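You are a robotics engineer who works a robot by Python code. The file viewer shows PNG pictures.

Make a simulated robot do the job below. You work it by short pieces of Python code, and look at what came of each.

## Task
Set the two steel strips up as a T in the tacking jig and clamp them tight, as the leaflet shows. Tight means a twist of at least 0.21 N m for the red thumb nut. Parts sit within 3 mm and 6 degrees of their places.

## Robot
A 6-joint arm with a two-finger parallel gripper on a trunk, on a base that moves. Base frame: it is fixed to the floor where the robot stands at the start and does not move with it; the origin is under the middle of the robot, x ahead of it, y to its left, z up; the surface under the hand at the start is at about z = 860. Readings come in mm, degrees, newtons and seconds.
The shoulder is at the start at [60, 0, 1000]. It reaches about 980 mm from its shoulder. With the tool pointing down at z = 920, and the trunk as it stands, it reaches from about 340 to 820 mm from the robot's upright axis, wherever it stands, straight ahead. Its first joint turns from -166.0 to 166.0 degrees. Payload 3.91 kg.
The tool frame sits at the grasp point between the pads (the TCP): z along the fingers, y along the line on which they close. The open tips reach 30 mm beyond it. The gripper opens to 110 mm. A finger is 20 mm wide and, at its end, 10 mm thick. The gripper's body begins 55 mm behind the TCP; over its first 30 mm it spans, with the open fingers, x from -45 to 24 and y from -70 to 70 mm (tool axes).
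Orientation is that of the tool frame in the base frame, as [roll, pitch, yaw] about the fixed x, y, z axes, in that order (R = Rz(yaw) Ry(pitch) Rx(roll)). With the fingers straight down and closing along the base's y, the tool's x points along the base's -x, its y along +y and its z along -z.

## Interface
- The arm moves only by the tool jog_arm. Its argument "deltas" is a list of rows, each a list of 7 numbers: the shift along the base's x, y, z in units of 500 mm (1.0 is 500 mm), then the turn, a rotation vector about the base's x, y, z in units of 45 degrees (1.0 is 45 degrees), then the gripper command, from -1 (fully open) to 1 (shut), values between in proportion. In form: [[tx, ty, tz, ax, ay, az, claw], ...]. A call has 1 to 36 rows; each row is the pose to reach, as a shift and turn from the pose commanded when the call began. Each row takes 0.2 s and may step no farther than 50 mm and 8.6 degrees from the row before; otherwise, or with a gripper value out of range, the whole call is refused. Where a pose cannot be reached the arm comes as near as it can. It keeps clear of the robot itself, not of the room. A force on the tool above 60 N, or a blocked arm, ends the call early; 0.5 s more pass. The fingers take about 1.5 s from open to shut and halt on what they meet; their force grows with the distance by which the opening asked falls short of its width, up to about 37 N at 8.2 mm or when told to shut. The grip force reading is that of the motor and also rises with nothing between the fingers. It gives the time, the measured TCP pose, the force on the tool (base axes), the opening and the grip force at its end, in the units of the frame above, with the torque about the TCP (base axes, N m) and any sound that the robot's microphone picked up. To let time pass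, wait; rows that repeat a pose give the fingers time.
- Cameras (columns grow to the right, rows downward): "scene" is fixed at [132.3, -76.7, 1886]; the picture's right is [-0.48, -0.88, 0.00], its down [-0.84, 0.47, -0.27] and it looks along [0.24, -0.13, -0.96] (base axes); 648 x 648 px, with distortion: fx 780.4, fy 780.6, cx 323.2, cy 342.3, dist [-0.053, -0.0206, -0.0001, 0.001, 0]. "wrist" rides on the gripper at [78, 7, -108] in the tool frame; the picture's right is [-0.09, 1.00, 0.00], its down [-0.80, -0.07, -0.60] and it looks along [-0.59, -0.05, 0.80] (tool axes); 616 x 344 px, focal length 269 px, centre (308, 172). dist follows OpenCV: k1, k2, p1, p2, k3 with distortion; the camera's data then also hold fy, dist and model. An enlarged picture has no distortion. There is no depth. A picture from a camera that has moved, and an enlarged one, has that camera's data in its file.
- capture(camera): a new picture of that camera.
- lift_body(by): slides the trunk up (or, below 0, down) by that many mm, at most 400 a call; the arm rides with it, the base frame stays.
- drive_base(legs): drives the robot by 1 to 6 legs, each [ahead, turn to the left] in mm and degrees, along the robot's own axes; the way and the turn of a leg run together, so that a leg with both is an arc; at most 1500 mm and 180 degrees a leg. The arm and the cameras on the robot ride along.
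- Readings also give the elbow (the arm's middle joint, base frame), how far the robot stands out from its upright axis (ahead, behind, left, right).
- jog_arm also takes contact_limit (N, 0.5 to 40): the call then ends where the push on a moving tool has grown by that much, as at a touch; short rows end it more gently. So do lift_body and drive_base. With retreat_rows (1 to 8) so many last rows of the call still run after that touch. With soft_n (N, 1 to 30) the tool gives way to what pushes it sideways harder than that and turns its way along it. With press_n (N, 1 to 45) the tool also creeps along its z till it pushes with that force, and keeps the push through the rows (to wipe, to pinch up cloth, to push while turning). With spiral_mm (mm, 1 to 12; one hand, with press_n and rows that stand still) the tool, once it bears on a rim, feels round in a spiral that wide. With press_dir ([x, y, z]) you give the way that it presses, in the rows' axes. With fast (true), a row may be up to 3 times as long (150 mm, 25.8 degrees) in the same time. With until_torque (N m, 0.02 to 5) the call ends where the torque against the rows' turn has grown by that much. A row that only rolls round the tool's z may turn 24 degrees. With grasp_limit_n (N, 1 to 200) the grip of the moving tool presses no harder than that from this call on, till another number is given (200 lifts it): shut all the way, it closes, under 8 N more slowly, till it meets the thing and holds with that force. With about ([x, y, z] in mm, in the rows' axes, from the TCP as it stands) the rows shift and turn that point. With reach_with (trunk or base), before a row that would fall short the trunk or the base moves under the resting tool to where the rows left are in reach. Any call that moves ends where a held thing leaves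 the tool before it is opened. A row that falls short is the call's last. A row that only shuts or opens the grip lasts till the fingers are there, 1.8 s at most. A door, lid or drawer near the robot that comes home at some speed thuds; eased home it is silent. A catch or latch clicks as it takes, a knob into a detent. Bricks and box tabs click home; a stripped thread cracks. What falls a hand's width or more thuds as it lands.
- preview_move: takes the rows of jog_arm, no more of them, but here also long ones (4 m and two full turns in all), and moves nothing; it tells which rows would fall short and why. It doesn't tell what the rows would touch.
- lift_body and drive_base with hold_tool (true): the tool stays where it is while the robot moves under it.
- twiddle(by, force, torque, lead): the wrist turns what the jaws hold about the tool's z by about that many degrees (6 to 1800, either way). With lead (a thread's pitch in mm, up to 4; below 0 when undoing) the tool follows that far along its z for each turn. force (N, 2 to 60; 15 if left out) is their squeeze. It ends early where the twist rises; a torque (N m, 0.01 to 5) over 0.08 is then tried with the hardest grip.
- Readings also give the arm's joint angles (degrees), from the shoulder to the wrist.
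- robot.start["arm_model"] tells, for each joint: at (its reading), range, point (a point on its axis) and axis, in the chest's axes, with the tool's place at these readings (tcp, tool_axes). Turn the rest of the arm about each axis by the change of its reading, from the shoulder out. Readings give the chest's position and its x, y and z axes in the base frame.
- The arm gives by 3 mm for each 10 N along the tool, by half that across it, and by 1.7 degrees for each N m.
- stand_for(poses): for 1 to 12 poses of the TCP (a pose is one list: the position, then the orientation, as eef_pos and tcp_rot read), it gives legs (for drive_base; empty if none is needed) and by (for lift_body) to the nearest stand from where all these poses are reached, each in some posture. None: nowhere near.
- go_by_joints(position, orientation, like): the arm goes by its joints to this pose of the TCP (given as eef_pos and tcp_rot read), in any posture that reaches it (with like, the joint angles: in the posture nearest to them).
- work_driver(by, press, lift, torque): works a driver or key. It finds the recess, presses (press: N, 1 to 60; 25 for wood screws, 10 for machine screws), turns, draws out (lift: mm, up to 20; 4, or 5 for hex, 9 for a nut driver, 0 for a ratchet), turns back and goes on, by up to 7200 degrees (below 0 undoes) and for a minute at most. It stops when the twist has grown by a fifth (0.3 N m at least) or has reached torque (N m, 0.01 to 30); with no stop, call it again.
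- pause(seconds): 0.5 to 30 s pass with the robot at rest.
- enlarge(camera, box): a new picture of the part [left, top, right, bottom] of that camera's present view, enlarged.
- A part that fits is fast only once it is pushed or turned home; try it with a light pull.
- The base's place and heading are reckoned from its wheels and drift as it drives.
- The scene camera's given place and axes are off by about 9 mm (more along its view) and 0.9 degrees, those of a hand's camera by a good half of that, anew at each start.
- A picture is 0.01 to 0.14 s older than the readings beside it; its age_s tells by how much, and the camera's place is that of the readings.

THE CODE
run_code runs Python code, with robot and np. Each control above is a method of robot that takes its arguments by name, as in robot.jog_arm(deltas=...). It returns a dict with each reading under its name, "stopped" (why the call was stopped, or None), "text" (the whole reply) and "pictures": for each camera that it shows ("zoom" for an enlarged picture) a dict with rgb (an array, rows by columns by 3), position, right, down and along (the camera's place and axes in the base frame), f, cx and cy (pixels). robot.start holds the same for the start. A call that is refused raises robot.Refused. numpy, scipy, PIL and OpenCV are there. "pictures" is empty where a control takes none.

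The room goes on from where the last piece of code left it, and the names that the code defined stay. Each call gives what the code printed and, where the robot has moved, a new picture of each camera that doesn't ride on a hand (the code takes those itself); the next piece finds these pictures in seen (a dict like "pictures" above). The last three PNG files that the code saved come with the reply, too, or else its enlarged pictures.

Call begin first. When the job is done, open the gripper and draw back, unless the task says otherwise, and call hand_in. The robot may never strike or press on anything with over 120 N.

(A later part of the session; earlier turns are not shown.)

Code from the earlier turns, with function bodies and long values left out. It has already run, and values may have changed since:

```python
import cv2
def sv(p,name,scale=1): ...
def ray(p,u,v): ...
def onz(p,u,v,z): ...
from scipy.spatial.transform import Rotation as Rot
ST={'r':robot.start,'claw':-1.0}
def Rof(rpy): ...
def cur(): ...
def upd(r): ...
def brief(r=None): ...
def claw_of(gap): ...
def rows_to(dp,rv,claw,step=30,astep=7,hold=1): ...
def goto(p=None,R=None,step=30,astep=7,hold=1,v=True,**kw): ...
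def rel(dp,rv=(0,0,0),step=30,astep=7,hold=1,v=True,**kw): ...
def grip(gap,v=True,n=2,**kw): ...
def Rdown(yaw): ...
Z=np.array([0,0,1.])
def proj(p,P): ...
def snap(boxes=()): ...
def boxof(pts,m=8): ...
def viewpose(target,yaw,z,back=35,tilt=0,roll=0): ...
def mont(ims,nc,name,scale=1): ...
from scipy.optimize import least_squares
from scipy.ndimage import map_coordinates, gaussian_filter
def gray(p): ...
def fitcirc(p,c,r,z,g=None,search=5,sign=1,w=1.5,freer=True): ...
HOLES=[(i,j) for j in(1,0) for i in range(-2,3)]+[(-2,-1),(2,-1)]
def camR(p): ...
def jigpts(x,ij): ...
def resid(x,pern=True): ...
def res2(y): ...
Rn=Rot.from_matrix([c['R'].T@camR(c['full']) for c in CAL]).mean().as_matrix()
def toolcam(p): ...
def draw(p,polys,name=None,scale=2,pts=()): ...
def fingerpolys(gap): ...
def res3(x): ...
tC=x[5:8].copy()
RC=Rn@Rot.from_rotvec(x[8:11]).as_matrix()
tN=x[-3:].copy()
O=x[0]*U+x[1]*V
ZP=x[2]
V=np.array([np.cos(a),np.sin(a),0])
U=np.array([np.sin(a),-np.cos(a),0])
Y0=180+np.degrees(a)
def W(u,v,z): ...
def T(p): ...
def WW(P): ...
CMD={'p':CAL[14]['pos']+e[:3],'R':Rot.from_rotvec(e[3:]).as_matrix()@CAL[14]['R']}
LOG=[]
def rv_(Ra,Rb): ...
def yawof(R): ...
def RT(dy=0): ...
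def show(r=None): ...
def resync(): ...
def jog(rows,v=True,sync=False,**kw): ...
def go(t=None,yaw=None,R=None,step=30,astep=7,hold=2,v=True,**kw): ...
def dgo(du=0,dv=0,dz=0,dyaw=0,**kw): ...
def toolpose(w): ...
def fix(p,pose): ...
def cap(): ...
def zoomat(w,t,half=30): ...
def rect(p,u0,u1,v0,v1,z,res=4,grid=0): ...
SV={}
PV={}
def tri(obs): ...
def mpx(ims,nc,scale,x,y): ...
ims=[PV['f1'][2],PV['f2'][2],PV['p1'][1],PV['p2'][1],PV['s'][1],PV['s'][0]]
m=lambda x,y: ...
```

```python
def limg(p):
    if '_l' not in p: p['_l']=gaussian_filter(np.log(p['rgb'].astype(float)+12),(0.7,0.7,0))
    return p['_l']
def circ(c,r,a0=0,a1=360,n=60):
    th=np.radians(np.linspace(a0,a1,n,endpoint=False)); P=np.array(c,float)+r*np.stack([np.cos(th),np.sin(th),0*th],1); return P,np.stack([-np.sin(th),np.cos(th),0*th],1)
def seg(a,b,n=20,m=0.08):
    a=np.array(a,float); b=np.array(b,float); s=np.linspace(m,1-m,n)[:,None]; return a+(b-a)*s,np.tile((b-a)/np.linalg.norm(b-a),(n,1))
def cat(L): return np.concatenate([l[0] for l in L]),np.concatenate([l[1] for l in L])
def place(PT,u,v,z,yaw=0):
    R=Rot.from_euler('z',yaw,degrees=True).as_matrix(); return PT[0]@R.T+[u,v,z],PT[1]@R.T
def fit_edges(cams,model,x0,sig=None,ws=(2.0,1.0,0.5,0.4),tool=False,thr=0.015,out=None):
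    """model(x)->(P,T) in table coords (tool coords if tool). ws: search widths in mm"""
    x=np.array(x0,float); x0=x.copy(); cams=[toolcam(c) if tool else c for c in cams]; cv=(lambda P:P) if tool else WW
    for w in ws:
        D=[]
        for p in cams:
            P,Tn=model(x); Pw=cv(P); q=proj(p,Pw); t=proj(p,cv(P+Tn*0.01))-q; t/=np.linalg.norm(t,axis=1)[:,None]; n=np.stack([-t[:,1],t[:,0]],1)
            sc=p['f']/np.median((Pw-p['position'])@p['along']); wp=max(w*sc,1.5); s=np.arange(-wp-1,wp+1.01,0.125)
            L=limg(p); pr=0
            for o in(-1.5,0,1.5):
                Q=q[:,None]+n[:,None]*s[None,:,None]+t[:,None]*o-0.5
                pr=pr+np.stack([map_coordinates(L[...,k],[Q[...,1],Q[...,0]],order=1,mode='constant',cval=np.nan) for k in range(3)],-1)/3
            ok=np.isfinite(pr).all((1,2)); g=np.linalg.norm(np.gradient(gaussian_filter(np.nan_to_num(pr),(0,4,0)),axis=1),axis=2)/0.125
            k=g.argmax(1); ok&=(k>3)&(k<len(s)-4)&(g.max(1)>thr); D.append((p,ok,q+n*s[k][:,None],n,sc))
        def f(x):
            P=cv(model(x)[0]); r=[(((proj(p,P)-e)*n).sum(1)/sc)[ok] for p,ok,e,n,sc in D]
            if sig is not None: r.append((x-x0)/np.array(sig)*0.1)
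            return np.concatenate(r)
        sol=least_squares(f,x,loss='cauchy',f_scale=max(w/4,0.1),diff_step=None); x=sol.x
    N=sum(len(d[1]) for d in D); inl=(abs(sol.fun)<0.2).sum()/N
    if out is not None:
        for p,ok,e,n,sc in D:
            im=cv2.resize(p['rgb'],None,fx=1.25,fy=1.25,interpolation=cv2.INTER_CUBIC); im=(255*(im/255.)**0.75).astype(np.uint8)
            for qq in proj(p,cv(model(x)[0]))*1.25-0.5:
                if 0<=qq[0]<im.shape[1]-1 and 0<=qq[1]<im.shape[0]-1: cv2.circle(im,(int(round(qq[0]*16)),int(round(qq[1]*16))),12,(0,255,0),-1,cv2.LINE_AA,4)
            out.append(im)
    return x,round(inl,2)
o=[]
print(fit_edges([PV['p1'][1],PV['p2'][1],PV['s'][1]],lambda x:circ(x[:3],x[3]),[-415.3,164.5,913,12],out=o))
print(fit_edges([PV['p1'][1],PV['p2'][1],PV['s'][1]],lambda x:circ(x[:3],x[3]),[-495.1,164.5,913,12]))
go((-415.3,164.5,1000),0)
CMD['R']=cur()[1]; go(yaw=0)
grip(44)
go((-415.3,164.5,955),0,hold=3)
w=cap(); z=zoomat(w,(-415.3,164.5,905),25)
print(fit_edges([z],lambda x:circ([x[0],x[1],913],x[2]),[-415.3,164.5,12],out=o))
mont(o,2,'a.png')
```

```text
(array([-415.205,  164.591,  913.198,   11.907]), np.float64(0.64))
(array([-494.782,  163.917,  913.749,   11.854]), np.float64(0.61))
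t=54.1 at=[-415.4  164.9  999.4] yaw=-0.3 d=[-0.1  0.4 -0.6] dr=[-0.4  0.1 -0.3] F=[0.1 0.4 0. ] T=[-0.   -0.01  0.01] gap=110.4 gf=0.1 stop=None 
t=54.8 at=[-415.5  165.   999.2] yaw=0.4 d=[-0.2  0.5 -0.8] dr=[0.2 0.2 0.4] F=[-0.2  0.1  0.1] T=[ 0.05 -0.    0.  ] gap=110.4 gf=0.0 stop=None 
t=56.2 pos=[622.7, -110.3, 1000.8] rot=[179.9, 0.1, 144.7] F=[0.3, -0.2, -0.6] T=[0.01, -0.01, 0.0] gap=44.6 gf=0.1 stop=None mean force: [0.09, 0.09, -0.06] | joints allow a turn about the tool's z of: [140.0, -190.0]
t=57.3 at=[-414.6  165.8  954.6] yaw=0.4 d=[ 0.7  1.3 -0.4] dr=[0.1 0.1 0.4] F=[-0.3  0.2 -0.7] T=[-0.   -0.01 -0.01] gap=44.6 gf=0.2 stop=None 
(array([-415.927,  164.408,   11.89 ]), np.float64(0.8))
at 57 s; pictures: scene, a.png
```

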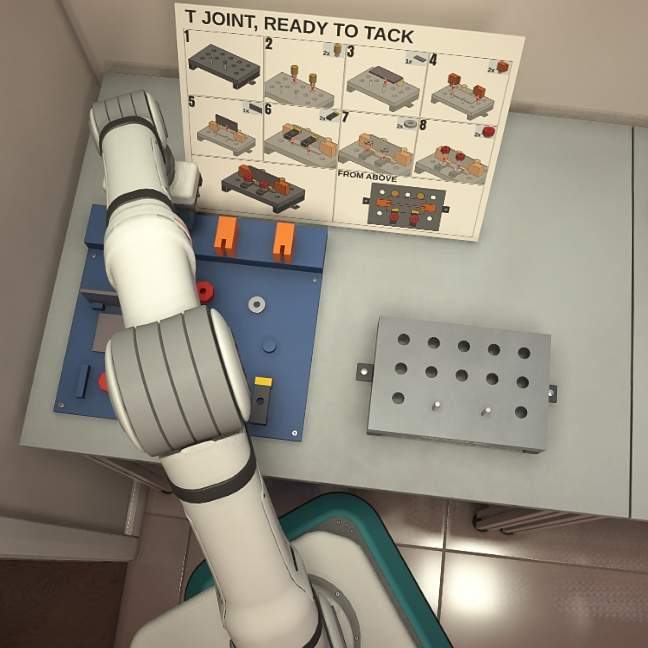

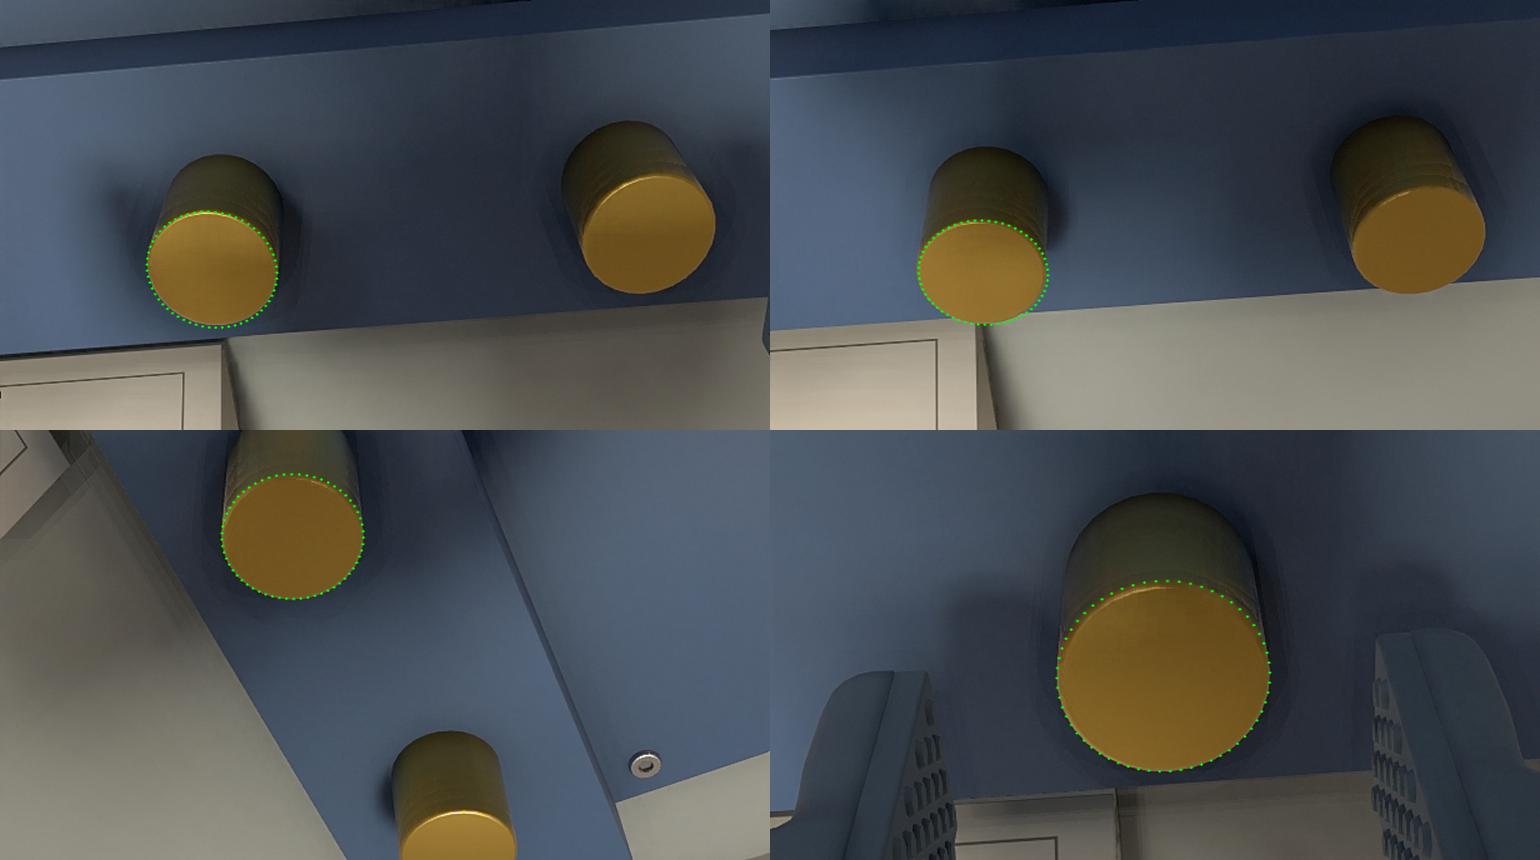

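```python
def grip(gap,v=True,n=2,**kw):
    ST['claw']=claw_of(gap); return jog([[0,0,0,0,0,0,ST['claw']]]*n,v,**kw)
def Tt(P,pose): return (W(*P)-pose[0])@pose[1]
go((-415.5,164.5,923.5),0,step=5,contact_limit=6)
w=cap(); z=zoomat(w,(-415.3,164.5,905),25); o=[]
xx=fit_edges([z],lambda x:circ([x[0],x[1],913.2],x[2]),[-415.3,164.5,12],out=o); print(xx,Tt([*xx[0][:2],913.2],w['pose']))
grip(0,grasp_limit_n=200)
w=cap(); z=zoomat(w,(-415.3,164.5,905),25)
xx=fit_edges([z],lambda x:circ([x[0],x[1],913.2],x[2]),[-415.3,164.5,12],out=o); print(xx,Tt([*xx[0][:2],913.2],w['pose']))
mont(o,2,'a.png')
```

```text
t=59.3 at=[-414.7  163.   922.1] yaw=0.4 d=[ 0.8 -1.5 -1.4] dr=[0.1 0.1 0.4] F=[ 0.2  0.  -0.7] T=[-0.02 -0.    0.02] gap=44.6 gf=0.0 stop=None 
(array([-415.4  ,  162.651,   11.805]), np.float64(0.9)) [0.589 0.148 8.987]
t=60.3 at=[-414.8  163.1  922.1] yaw=0.4 d=[ 0.7 -1.4 -1.4] dr=[0.1 0.1 0.4] F=[-0.2  0.   0.1] T=[ 0.01 -0.01  0.  ] gap=23.0 gf=37.2 stop=None 
(array([-415.367,  162.63 ,   11.806]), np.float64(0.75)) [ 0.74  -0.021  8.934]
at 60 s; pictures: scene, a.png
```

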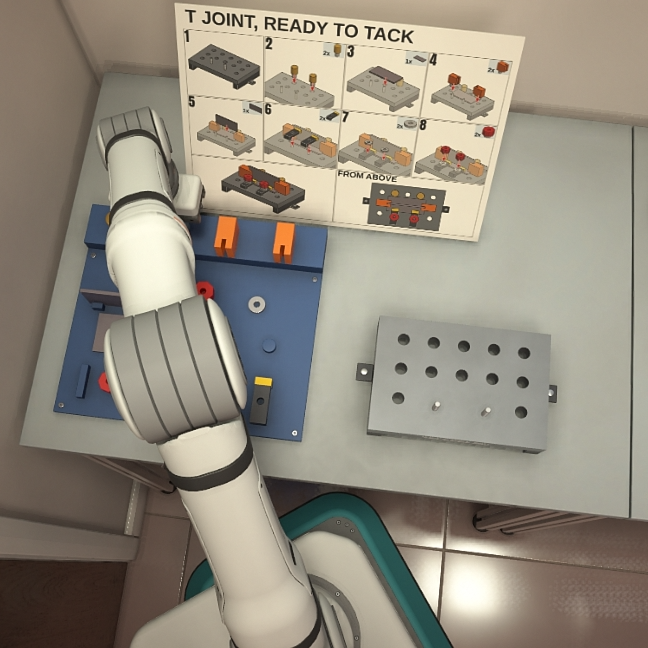

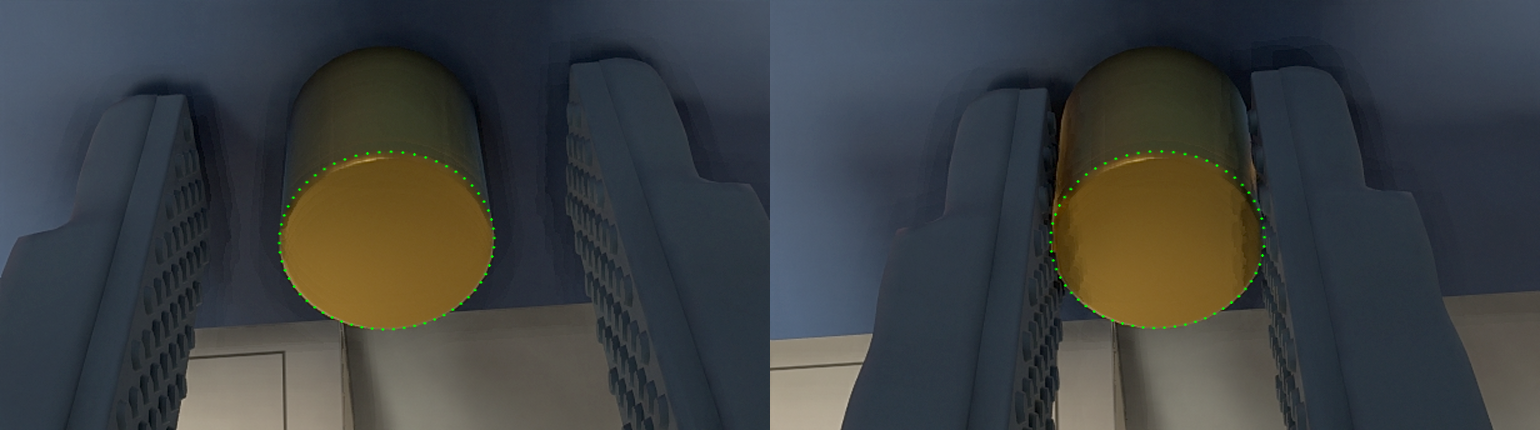

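```python
L=np.array(LOG); print(len(L),L[:,3:6].mean(0),L[:,3:6].std(0))
dgo(dz=28,step=4,contact_limit=10)
dgo(dz=40)
w=cap(); z=zoomat(w,T(CMD['p'])-[0,0,25],25); o=[]
xx=fit_edges([z],lambda x:circ([x[0],x[1],10],x[2]),[0,0,12],out=o,tool=True); print(xx)
mont(o+[w],2,'a.png')
```

```text
15 [ 0.657  0.05  -0.68 ] [0.722 0.804 0.573]
t=62.3 at=[-414.3  164.5  950.3] yaw=0.4 d=[ 1.2 -0.  -1.2] dr=[0.1 0.1 0.4] F=[ 0.3 -0.3 -1.4] T=[ 0.   -0.02  0.  ] gap=23.0 gf=36.8 stop=None 
t=63.2 at=[-413.6  164.1  991.9] yaw=0.4 d=[ 1.9 -0.4  0.4] dr=[0.1 0.1 0.4] F=[ 0.1 -0.4 -1.4] T=[ 0.01 -0.02  0.01] gap=23.0 gf=37.2 stop=None 
(array([-0.47 , -0.017, 11.479]), np.float64(0.92))
at 63 s; pictures: scene, a.png
```

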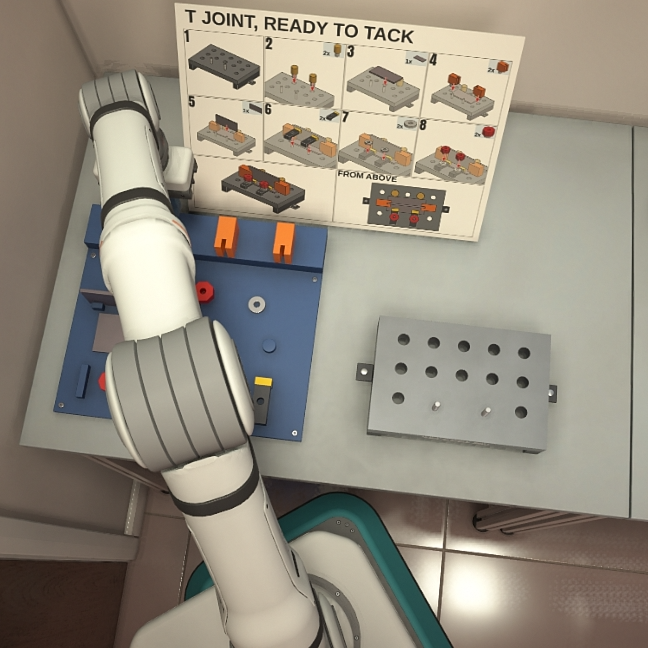

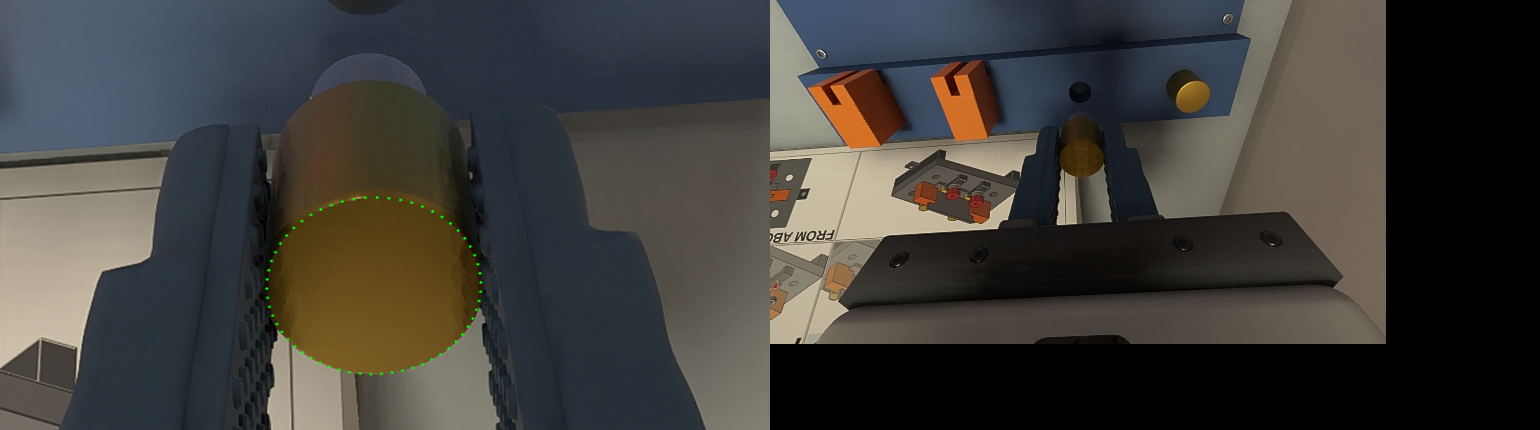

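```python
o=[]
print(fit_edges([z],lambda x:circ([-0.2,0,x[0]],x[1],-55,55,30),[34,12],out=o,tool=True,ws=(1.5,.7,.4)))
print(fit_edges([z],lambda x:circ([-0.2,0,x[0]],x[1],-55,55,30),[50,7.8],out=o,tool=True,ws=(2,.7,.4)))
CMD['p']=CMD['p']+0.66*U-0.68*Z; LOG.clear()
def cap(cmd=True):
    w=robot.capture(camera='wrist')['pictures']['wrist']; p,R=toolpose(w)
    return fix(w,(CMD['p'].copy() if cmd else p,R))
def zoombox(w,box): return fix(robot.enlarge(camera='wrist',box=box)['pictures']['zoom'],w['pose'])
def locate(holes=None,box=(150,0,466,176),out=None,apply=True,extra=()):
    w=cap(); z=zoombox(w,list(box)); p=T(w['pose'][0])
    hs=[h for h in (holes or HOLES)]
    base=cat([circ([40*i,40*j,0],8,n=36) for i,j in hs])
    def model(x):
        P,Tn=place((base[0]-[p[0],p[1],0],base[1]),p[0]+x[0],p[1]+x[1],ZP+x[2],x[3]); return P,Tn
    x,inl=fit_edges([z],model,[0,0,0,0],sig=[3,3,3,0.5],ws=(3,1.5,.7,.4),out=out)
    print('locate: true-CMD',(-x[:3]).round(2),'yaw err',(-x[3]).round(2),'inl',inl)
    if apply: CMD['p']=CMD['p']-x[0]*U-x[1]*V-x[2]*Z
    return -x,w,z
go((40,40,1000),0,step=35)
go((40,40,975),0,hold=3)
locate(out=o)
mont(o,2,'a.png')
```

```text
(array([35.482, 12.039]), np.float64(1.0))
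(array([52.378,  7.845]), np.float64(1.0))
t=65.4 at=[-171.5   98.1  996.7] yaw=0.4 d=[0. 0. 0.] dr=[0. 0. 0.] F=[-0.3 -0.5 -1. ] T=[-0.02  0.03  0.  ] gap=0.0 gf=21.6 stop=stopped in row 9: the held thing left the tool; the commanded pose is now the measured one stopped in row 9: the held thing left the tool; the commanded pose is now the measured one
t=67.8 at=[ 40.   39.7 975.1] yaw=0.1 d=[-0.  -0.3  0.1] dr=[0.2 0.2 0.1] F=[ 0.3 -0.1  0.1] T=[ 0.01 -0.    0.01] gap=0.0 gf=21.2 stop=None 
locate: true-CMD [ 0.2  -0.12  0.36] yaw err -0.03 inl 0.67
at 68 s; pictures: scene, a.png
```

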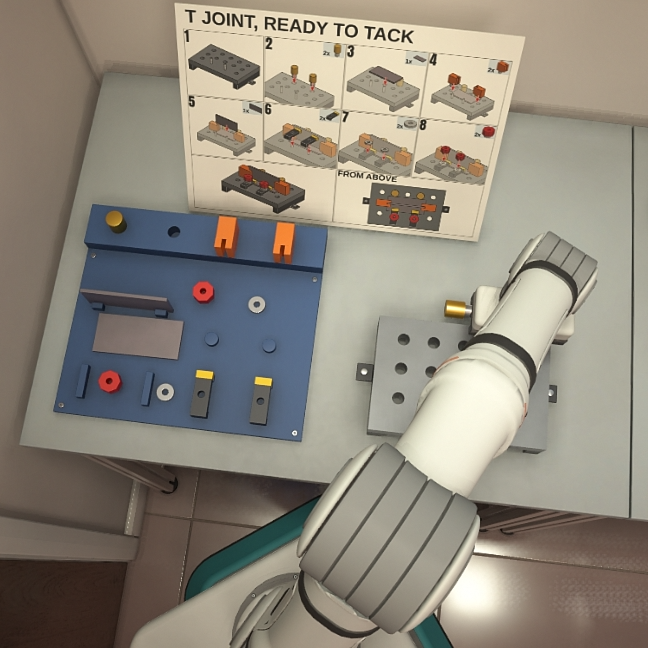

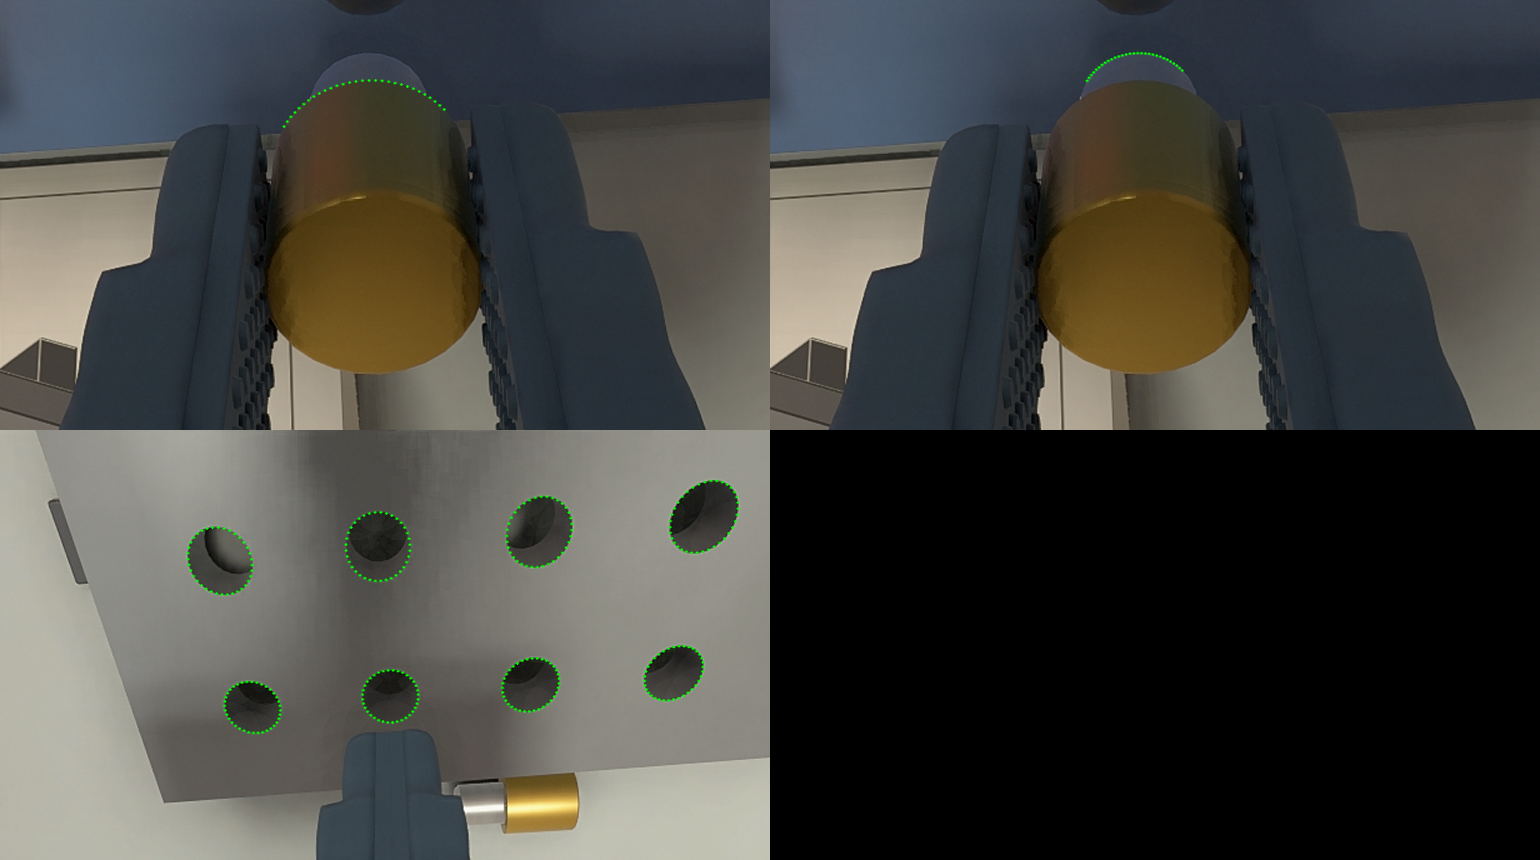

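```python
print(T(onz(seen['scene'],455,309,872)))
go((0,70,1000),0); grip(110)
go((-10,110,1000),0,hold=3); w=cap(); z1=zoomat(w,(-10,90,872),35)
go((-50,100,1000),-60,hold=3); w=cap(); z2=zoomat(w,(-10,90,872),35)
mont([z1,z2,rect(z1,-60,40,60,120,872,5.7,10),rect(z2,-60,40,60,120,872,5.7,10)],2,'a.png',1.25)
S1=robot.capture(camera='scene')['pictures']['scene']
sv(robot.enlarge(camera='scene',box=[55,185,335,455])['pictures']['zoom'],'b.png',1.3)
```

```text
[-16.208  99.096 872.   ]
t=68.7 at=[  1.2  68.6 999.2] yaw=0.1 d=[ 1.2 -1.4 -0.8] dr=[0.2 0.1 0.1] F=[-0.1  0.2  0.7] T=[ 0.   -0.02  0.  ] gap=0.0 gf=21.4 stop=None 
t=70.7 at=[  0.9  68.5 998.9] yaw=0.0 d=[ 0.9 -1.5 -1.1] dr=[-0.1  0.1  0. ] F=[-0.1 -0.   0.1] T=[-0.03  0.    0.04] gap=110.0 gf=0.0 stop=None 
t=71.8 at=[-10.4 111.5 998.7] yaw=0.0 d=[-0.4  1.5 -1.3] dr=[-0.2  0.1  0. ] F=[-0.1  0.4  0.3] T=[-0.04 -0.   -0.04] gap=110.0 gf=0.1 stop=None 
t=74.3 at=[-50.4 100.3 999.6] yaw=-60.2 d=[-0.4  0.3 -0.4] dr=[ 0.2 -0.1 -0.2] F=[0.1 0.3 0.1] T=[-0.01  0.01  0.01] gap=110.0 gf=0.0 stop=None
at 74 s; pictures: scene, a.png, b.png
```

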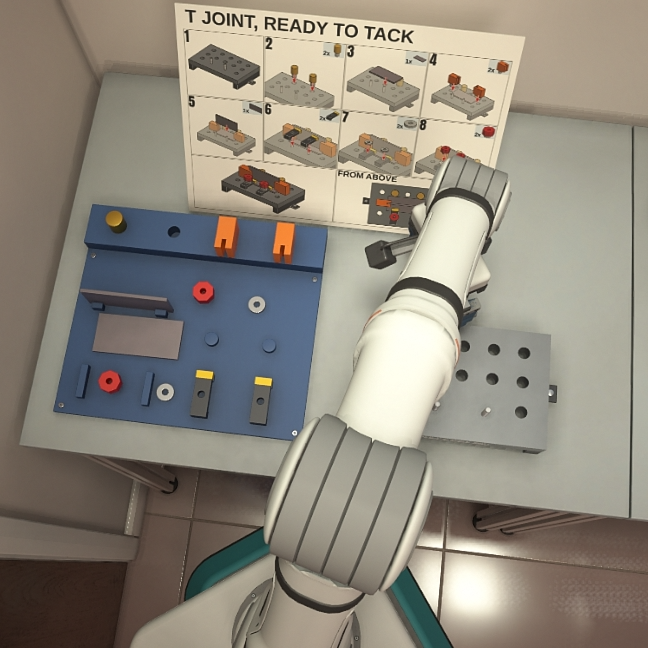

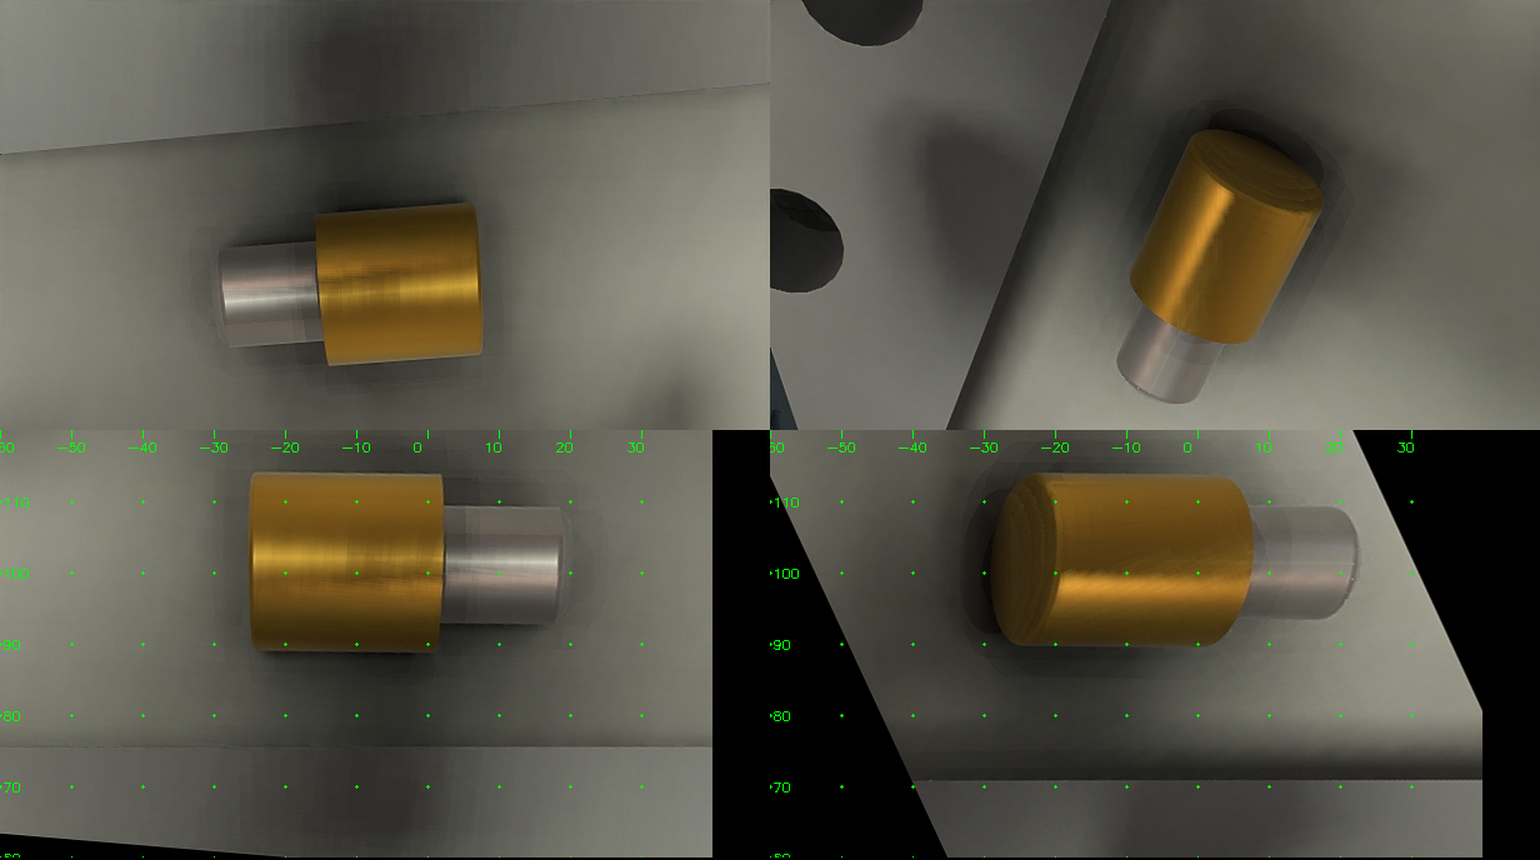

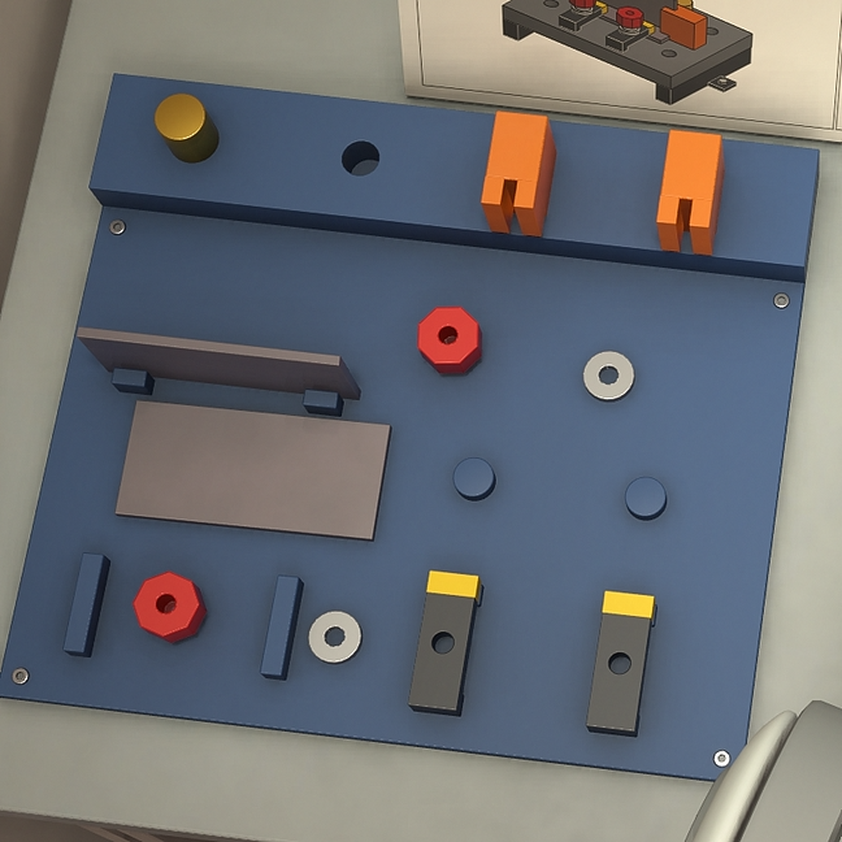

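```python
go((-2.4,101.6,990),0); grip(62)
go((-2.4,101.6,925),0,step=20)
w=cap(); z1=zoomat(w,(-2.4,101.6,872),30)
go((-2.4,101.6,893),0,step=5,contact_limit=5)
w=cap(); z2=zoomat(w,(-2.4,101.6,872),30)
mont([z1,z2,rect(z1,-50,50,70,130,872,5.7,10),rect(z2,-50,50,70,130,872,5.7,10)],2,'a.png',1.1)
```

```text
t=76.6 at=[ -3.2 101.9 990.2] yaw=0.0 d=[-0.8  0.3  0.2] dr=[0.1 0.4 0. ] F=[ 0.   0.6 -0.2] T=[ 0.   -0.02 -0.01] gap=110.0 gf=0.1 stop=None 
t=77.8 at=[ -3.2 102.2 989.8] yaw=-0.1 d=[-0.8  0.6 -0.2] dr=[ 0.   0.3 -0.1] F=[-0.2 -0.   0. ] T=[-0.04  0.02  0.02] gap=62.2 gf=0.0 stop=None 
t=79.2 at=[ -2.3 101.6 925.9] yaw=-0.1 d=[ 0.1 -0.   0.9] dr=[ 0.   0.3 -0.1] F=[ 0.3  0.1 -0.4] T=[-0.02  0.01 -0.01] gap=62.2 gf=0.0 stop=None 
t=81.1 at=[ -2.8 101.5 892.6] yaw=-0.1 d=[-0.4 -0.1 -0.4] dr=[ 0.   0.3 -0.1] F=[ 0.3  0.2 -0.4] T=[-0.02 -0.    0.  ] gap=62.2 gf=0.1 stop=None
at 81 s; pictures: scene, a.png
```

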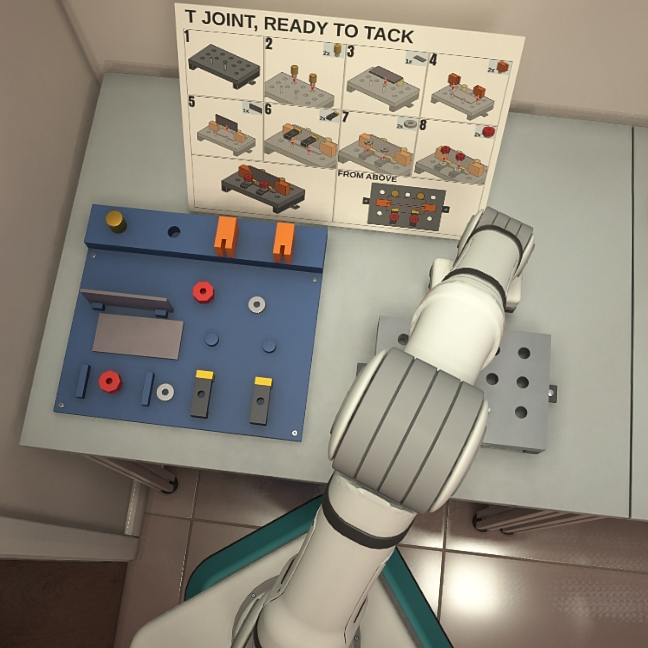

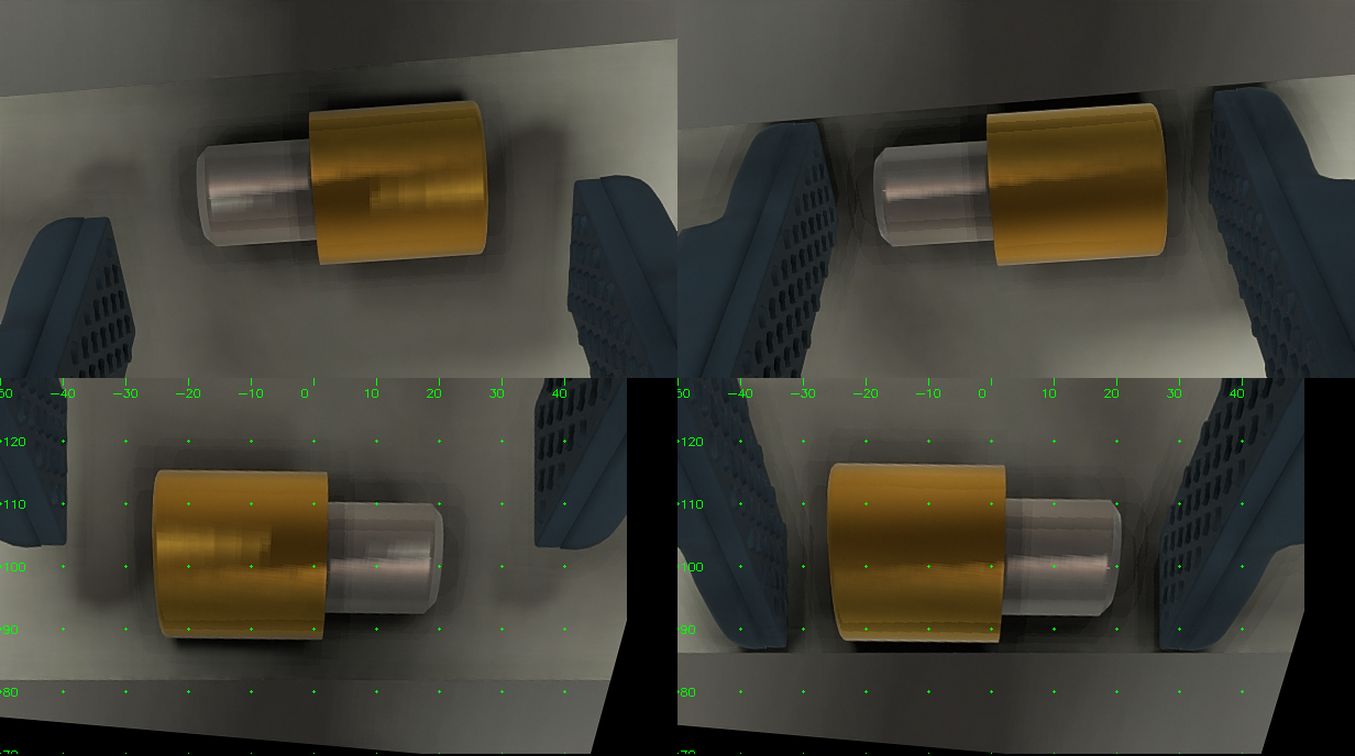

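```python
def chk(r):
    if r['stopped']: raise RuntimeError('stopped: '+r['stopped'])
    return r
grip(0)
chk(dgo(dz=4,step=2))
chk(dgo(dv=35,step=6))
dgo(dz=-4.2,step=1,contact_limit=4)
grip(62)
chk(dgo(dz=40,step=10))
w=cap(); z1=zoomat(w,(-2.4,136.6,872),30)
mont([z1,rect(z1,-50,50,105,165,872,5.7,10)],2,'a.png',1.1)
```

```text
t=82.3 at=[ -2.7 101.7 892.4] yaw=-0.1 d=[-0.3  0.1 -0.6] dr=[ 0.   0.3 -0.1] F=[0.2 0.  0.4] T=[ 0.01 -0.04  0.05] gap=43.6 gf=37.0 stop=None 
t=83.5 at=[ -2.2 101.6 895.9] yaw=-0.1 d=[ 0.2 -0.  -1.1] dr=[ 0.   0.3 -0.1] F=[-0.5 -0.1 -1.1] T=[-0.01  0.    0.02] gap=43.6 gf=36.4 stop=None 
t=85.1 at=[ -4.3 136.5 895.7] yaw=-0.1 d=[-1.9 -0.1 -1.3] dr=[ 0.   0.3 -0.1] F=[-0.   0.1 -1.2] T=[ 0.01 -0.   -0.01] gap=43.6 gf=36.6 stop=None 
t=86.7 at=[ -3.3 135.5 893.1] yaw=-0.1 d=[-0.9 -1.1  0.3] dr=[ 0.   0.3 -0.1] F=[-0.   0.1 -0.5] T=[-0.   -0.01 -0.04] gap=43.6 gf=36.6 stop=None 
t=87.7 at=[ -3.4 135.6 892.9] yaw=-0.1 d=[-1.  -1.   0.1] dr=[ 0.   0.3 -0.1] F=[ 0.2 -0.  -0.2] T=[-0.01  0.03  0.  ] gap=62.3 gf=0.0 stop=None 
t=89.0 at=[ -2.2 135.3 931.6] yaw=-0.1 d=[ 0.2 -1.3 -1.2] dr=[ 0.   0.3 -0.1] F=[ 0.1 -0.2  0.6] T=[-0.   -0.03 -0.01] gap=62.3 gf=0.0 stop=None
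at 89 s; pictures: scene, a.png
```

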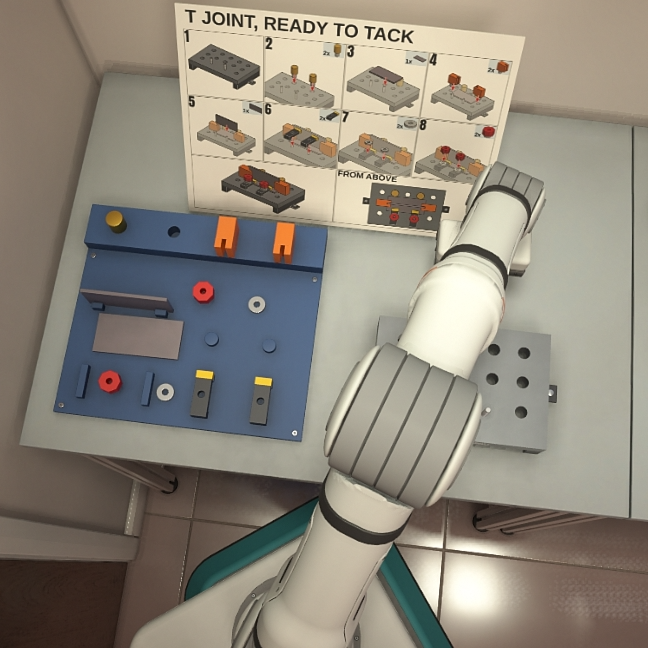

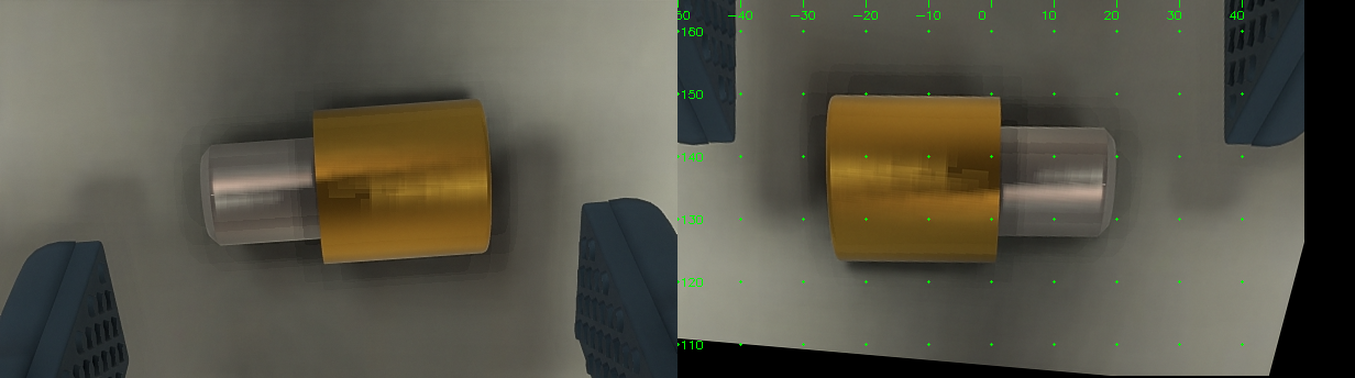

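```python
th=np.radians(42); zt=U*np.sin(th)-Z*np.cos(th); xt=-U*np.cos(th)-Z*np.sin(th); Rpick=np.stack([xt,np.cross(zt,xt),zt],1)
Q=Rot.from_rotvec(V*np.pi/2).as_matrix(); print(Q@U, T(O+Q@Z)); Rplace=Q@Rpick
def prev(L):
    rows=[[*map(float,(W(*t)-CMD['p'])/500),*map(float,rv_(R,CMD['R'])/45),ST['claw']] for t,R in L]
    print(robot.preview_move(deltas=rows)['text'])
prev([((-30,136,990),RT(0)),((-30,136,990),RT(-90)),((-30,136,990),Rpick),((-30.5,136,891.5),Rpick),((-30,136,960),Rpick),((20,110,970),RT(-90)),((59.5,110,970),Rplace),((59.5,40,975),Rplace),((59.5,40,935),Rplace)])
chk(go((-30,125,990),0)); chk(go(yaw=-90)); grip(44)
chk(go((-30.5,136.2,960),R=Rpick,astep=5)); print(ST['r']['joint angles'])
w=cap(); sv(w,'a.png',2)
```

```text
[-0. -0. -1.] [1. 0. 0.]
every row is in reach
t=90.1 at=[-30.1 125.  989. ] yaw=-0.1 d=[-0.1 -0.  -1. ] dr=[ 0.   0.2 -0.1] F=[-0.3 -0.5  0.4] T=[-0.01 -0.03  0.01] gap=62.3 gf=0.0 stop=None 
t=93.3 at=[-30.  125.5 988.2] yaw=-90.0 d=[-0.   0.5 -1.8] dr=[-0. -0.  0.] F=[-0.1  0.3 -0. ] T=[-0.03  0.01  0.02] gap=62.3 gf=0.1 stop=None 
t=94.3 at=[-30.2 124.4 989.1] yaw=-90.0 d=[-0.2 -0.6 -0.9] dr=[-0. -0.  0.] F=[-0.2  0.1 -0.1] T=[ 0.   -0.04  0.  ] gap=44.1 gf=0.0 stop=None 
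t=96.6 at=[-30.7 136.8 959.3] yaw=-90.2 d=[-0.2  0.6 -0.7] dr=[ 0.1 -0.  -0. ] F=[-0.  -0.4  0.1] T=[-0.01 -0.01  0.01] gap=44.1 gf=0.1 stop=None 
[36.6, 24.9, 0.0, 110.2, -52.5, 57.7, 123.7]
at 97 s; pictures: scene, a.png
```

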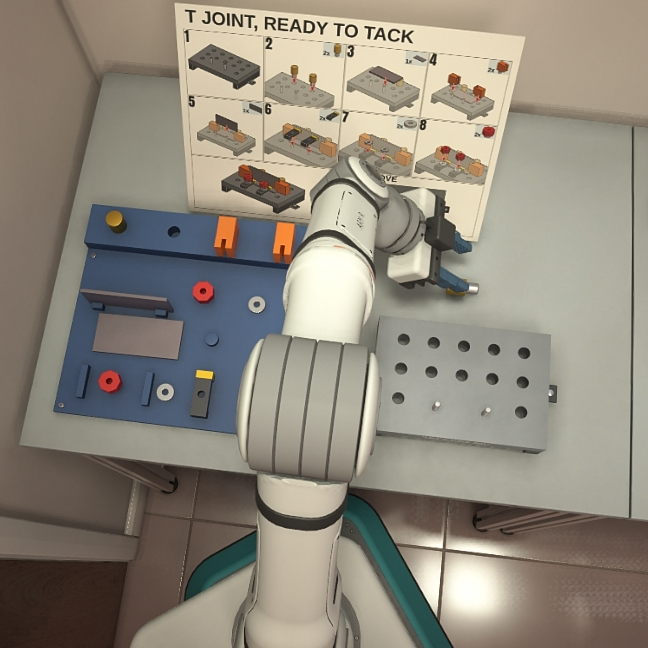

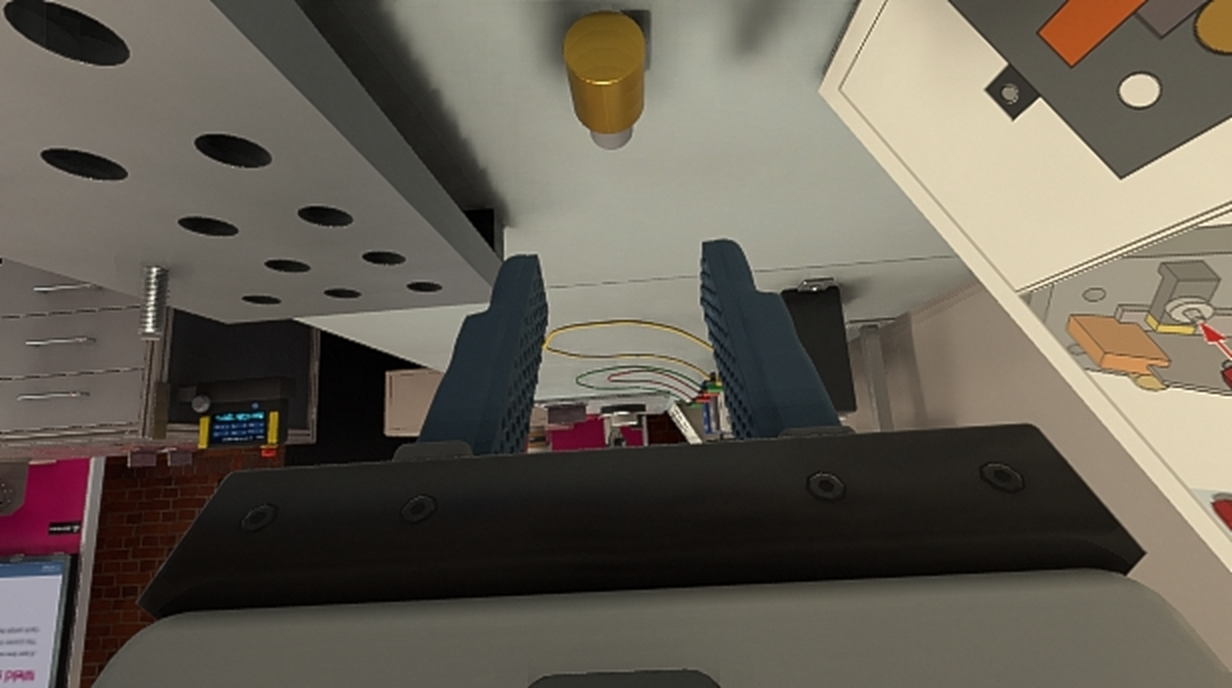

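```python
chk(go((-30.5,136.2,920),step=8,contact_limit=5))
chk(go((-30.5,136.2,892),step=4,contact_limit=4))
w=cap(); z1=zoomat(w,(-12,136,872),25); o=[]
def circ3(c,ax,r,a0=0,a1=360,n=60,e1=None):
    ax=np.array(ax,float); ax/=np.linalg.norm(ax); e1=np.array(e1 if e1 is not None else [0,1,0],float); e1-=ax*(e1@ax); e1/=np.linalg.norm(e1); e2=np.cross(ax,e1)
    th=np.radians(np.linspace(a0,a1,n,endpoint=False))[:,None]; return np.array(c,float)+r*(np.cos(th)*e1+np.sin(th)*e2),-np.sin(th)*e1+np.cos(th)*e2
print(fit_edges([z1],lambda x:circ3([-25,x[0],x[1]],[1,0,0],x[2]),[136.2,872,12],out=o))
mont(o+[w],2,'a.png')
```

```text
t=98.8 at=[-31.7 137.3 919.5] yaw=-90.2 d=[-1.2  1.1 -0.5] dr=[ 0.1 -0.  -0. ] F=[-0.1 -0.1 -0.2] T=[0.   0.   0.01] gap=44.1 gf=0.0 stop=None 
t=100.9 at=[-30.6 136.9 892.6] yaw=-90.2 d=[-0.1  0.7  0.6] dr=[ 0.1 -0.  -0. ] F=[-0.3 -0.1 -0.5] T=[ 0.02  0.03 -0.03] gap=44.1 gf=0.0 stop=None 
(array([136.239, 871.837,  11.674]), np.float64(0.75))
at 101 s; pictures: scene, a.png
```

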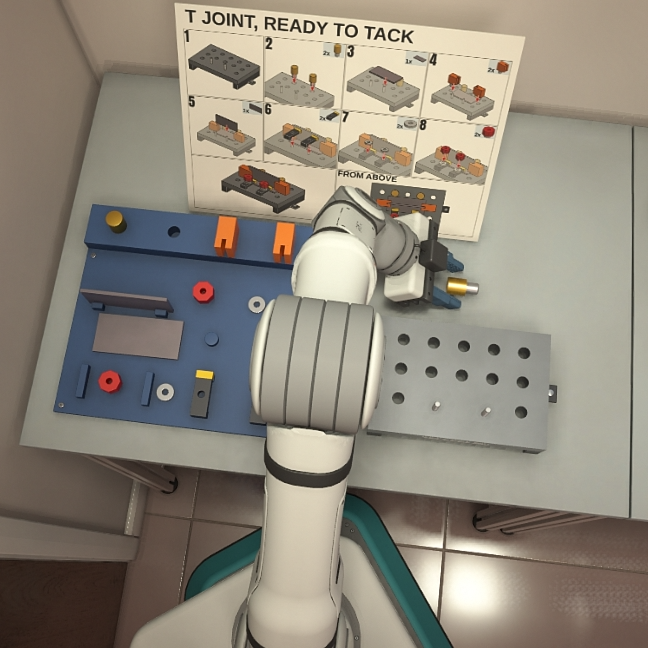

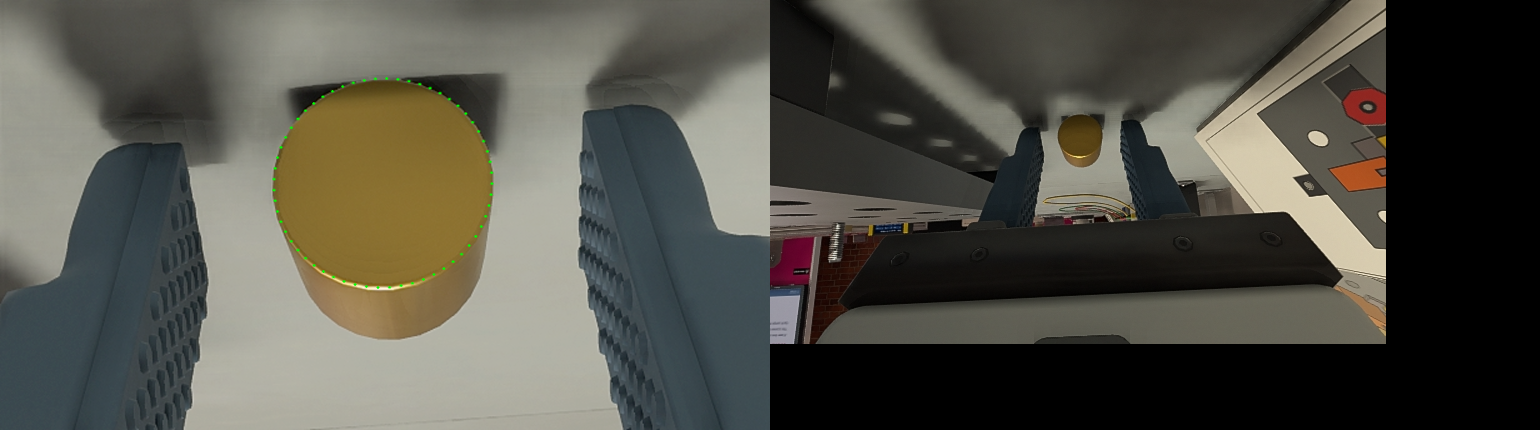

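```python
grip(0)
w=cap(); z1=zoomat(w,(-12,136,872),25); o=[]
xx=fit_edges([z1],lambda x:circ3([-25,x[0],x[1]],[1,0,0],x[2]),[136.2,872,11.7],out=o); print(xx)
pin_top=Tt([-25,*xx[0][:2]],w['pose']); pin_ax=U@w['pose'][1]; print(pin_top,pin_ax)
chk(dgo(dz=10,step=3)); chk(dgo(dz=60,step=10))
chk(go((20,130,968),R=Rplace,astep=4,step=10)); print(ST['r']['joint angles'])
w=cap(); z2=zoomat(w,T(w['pose'][0]+w['pose'][1]@(pin_top+13*pin_ax)),25)
print(fit_edges([z2],lambda x:circ3(pin_top+x[0]*np.cross(pin_ax,[0,1,0])+[0,x[1],0],pin_ax,x[2]),[0,0,11.7],out=o,tool=True))
mont(o,2,'a.png')
```

```text
t=101.9 at=[-30.6 137.  892.4] yaw=-90.2 d=[-0.1  0.8  0.4] dr=[ 0.1 -0.  -0. ] F=[ 0.1 -0.   0.1] T=[-0.    0.02  0.02] gap=22.8 gf=36.8 stop=None 
(array([136.38 , 871.677,  11.631]), np.float64(0.82))
[ 9.526  0.112 18.776] [-0.743 -0.     0.67 ]
t=103.2 at=[-30.6 137.  901.5] yaw=-90.2 d=[-0.1  0.8 -0.5] dr=[ 0.2 -0.1  0. ] F=[-0.   0.1 -1.4] T=[ 0.04  0.05 -0.03] gap=22.8 gf=37.1 stop=None 
t=104.9 at=[-29.8 136.2 961.8] yaw=-90.2 d=[ 0.7  0.  -0.2] dr=[ 0.2 -0.1  0. ] F=[ 0.1 -0.1 -1.1] T=[0.04 0.02 0.03] gap=22.8 gf=36.7 stop=None 
t=110.2 at=[ 21.2 129.6 967.2] yaw=-90.0 d=[ 1.2 -0.4 -0.8] dr=[ 0.1 -0.2 -0. ] F=[-0.1 -0.2 -1.2] T=[ 0.03 -0.02 -0.01] gap=22.8 gf=36.8 stop=None 
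[71.4, 37.8, 0.0, 88.1, 37.1, 87.4, 41.1]
(array([-0.07 , -0.14 , 11.459]), np.float64(0.82))
at 110 s; pictures: scene, a.png
```

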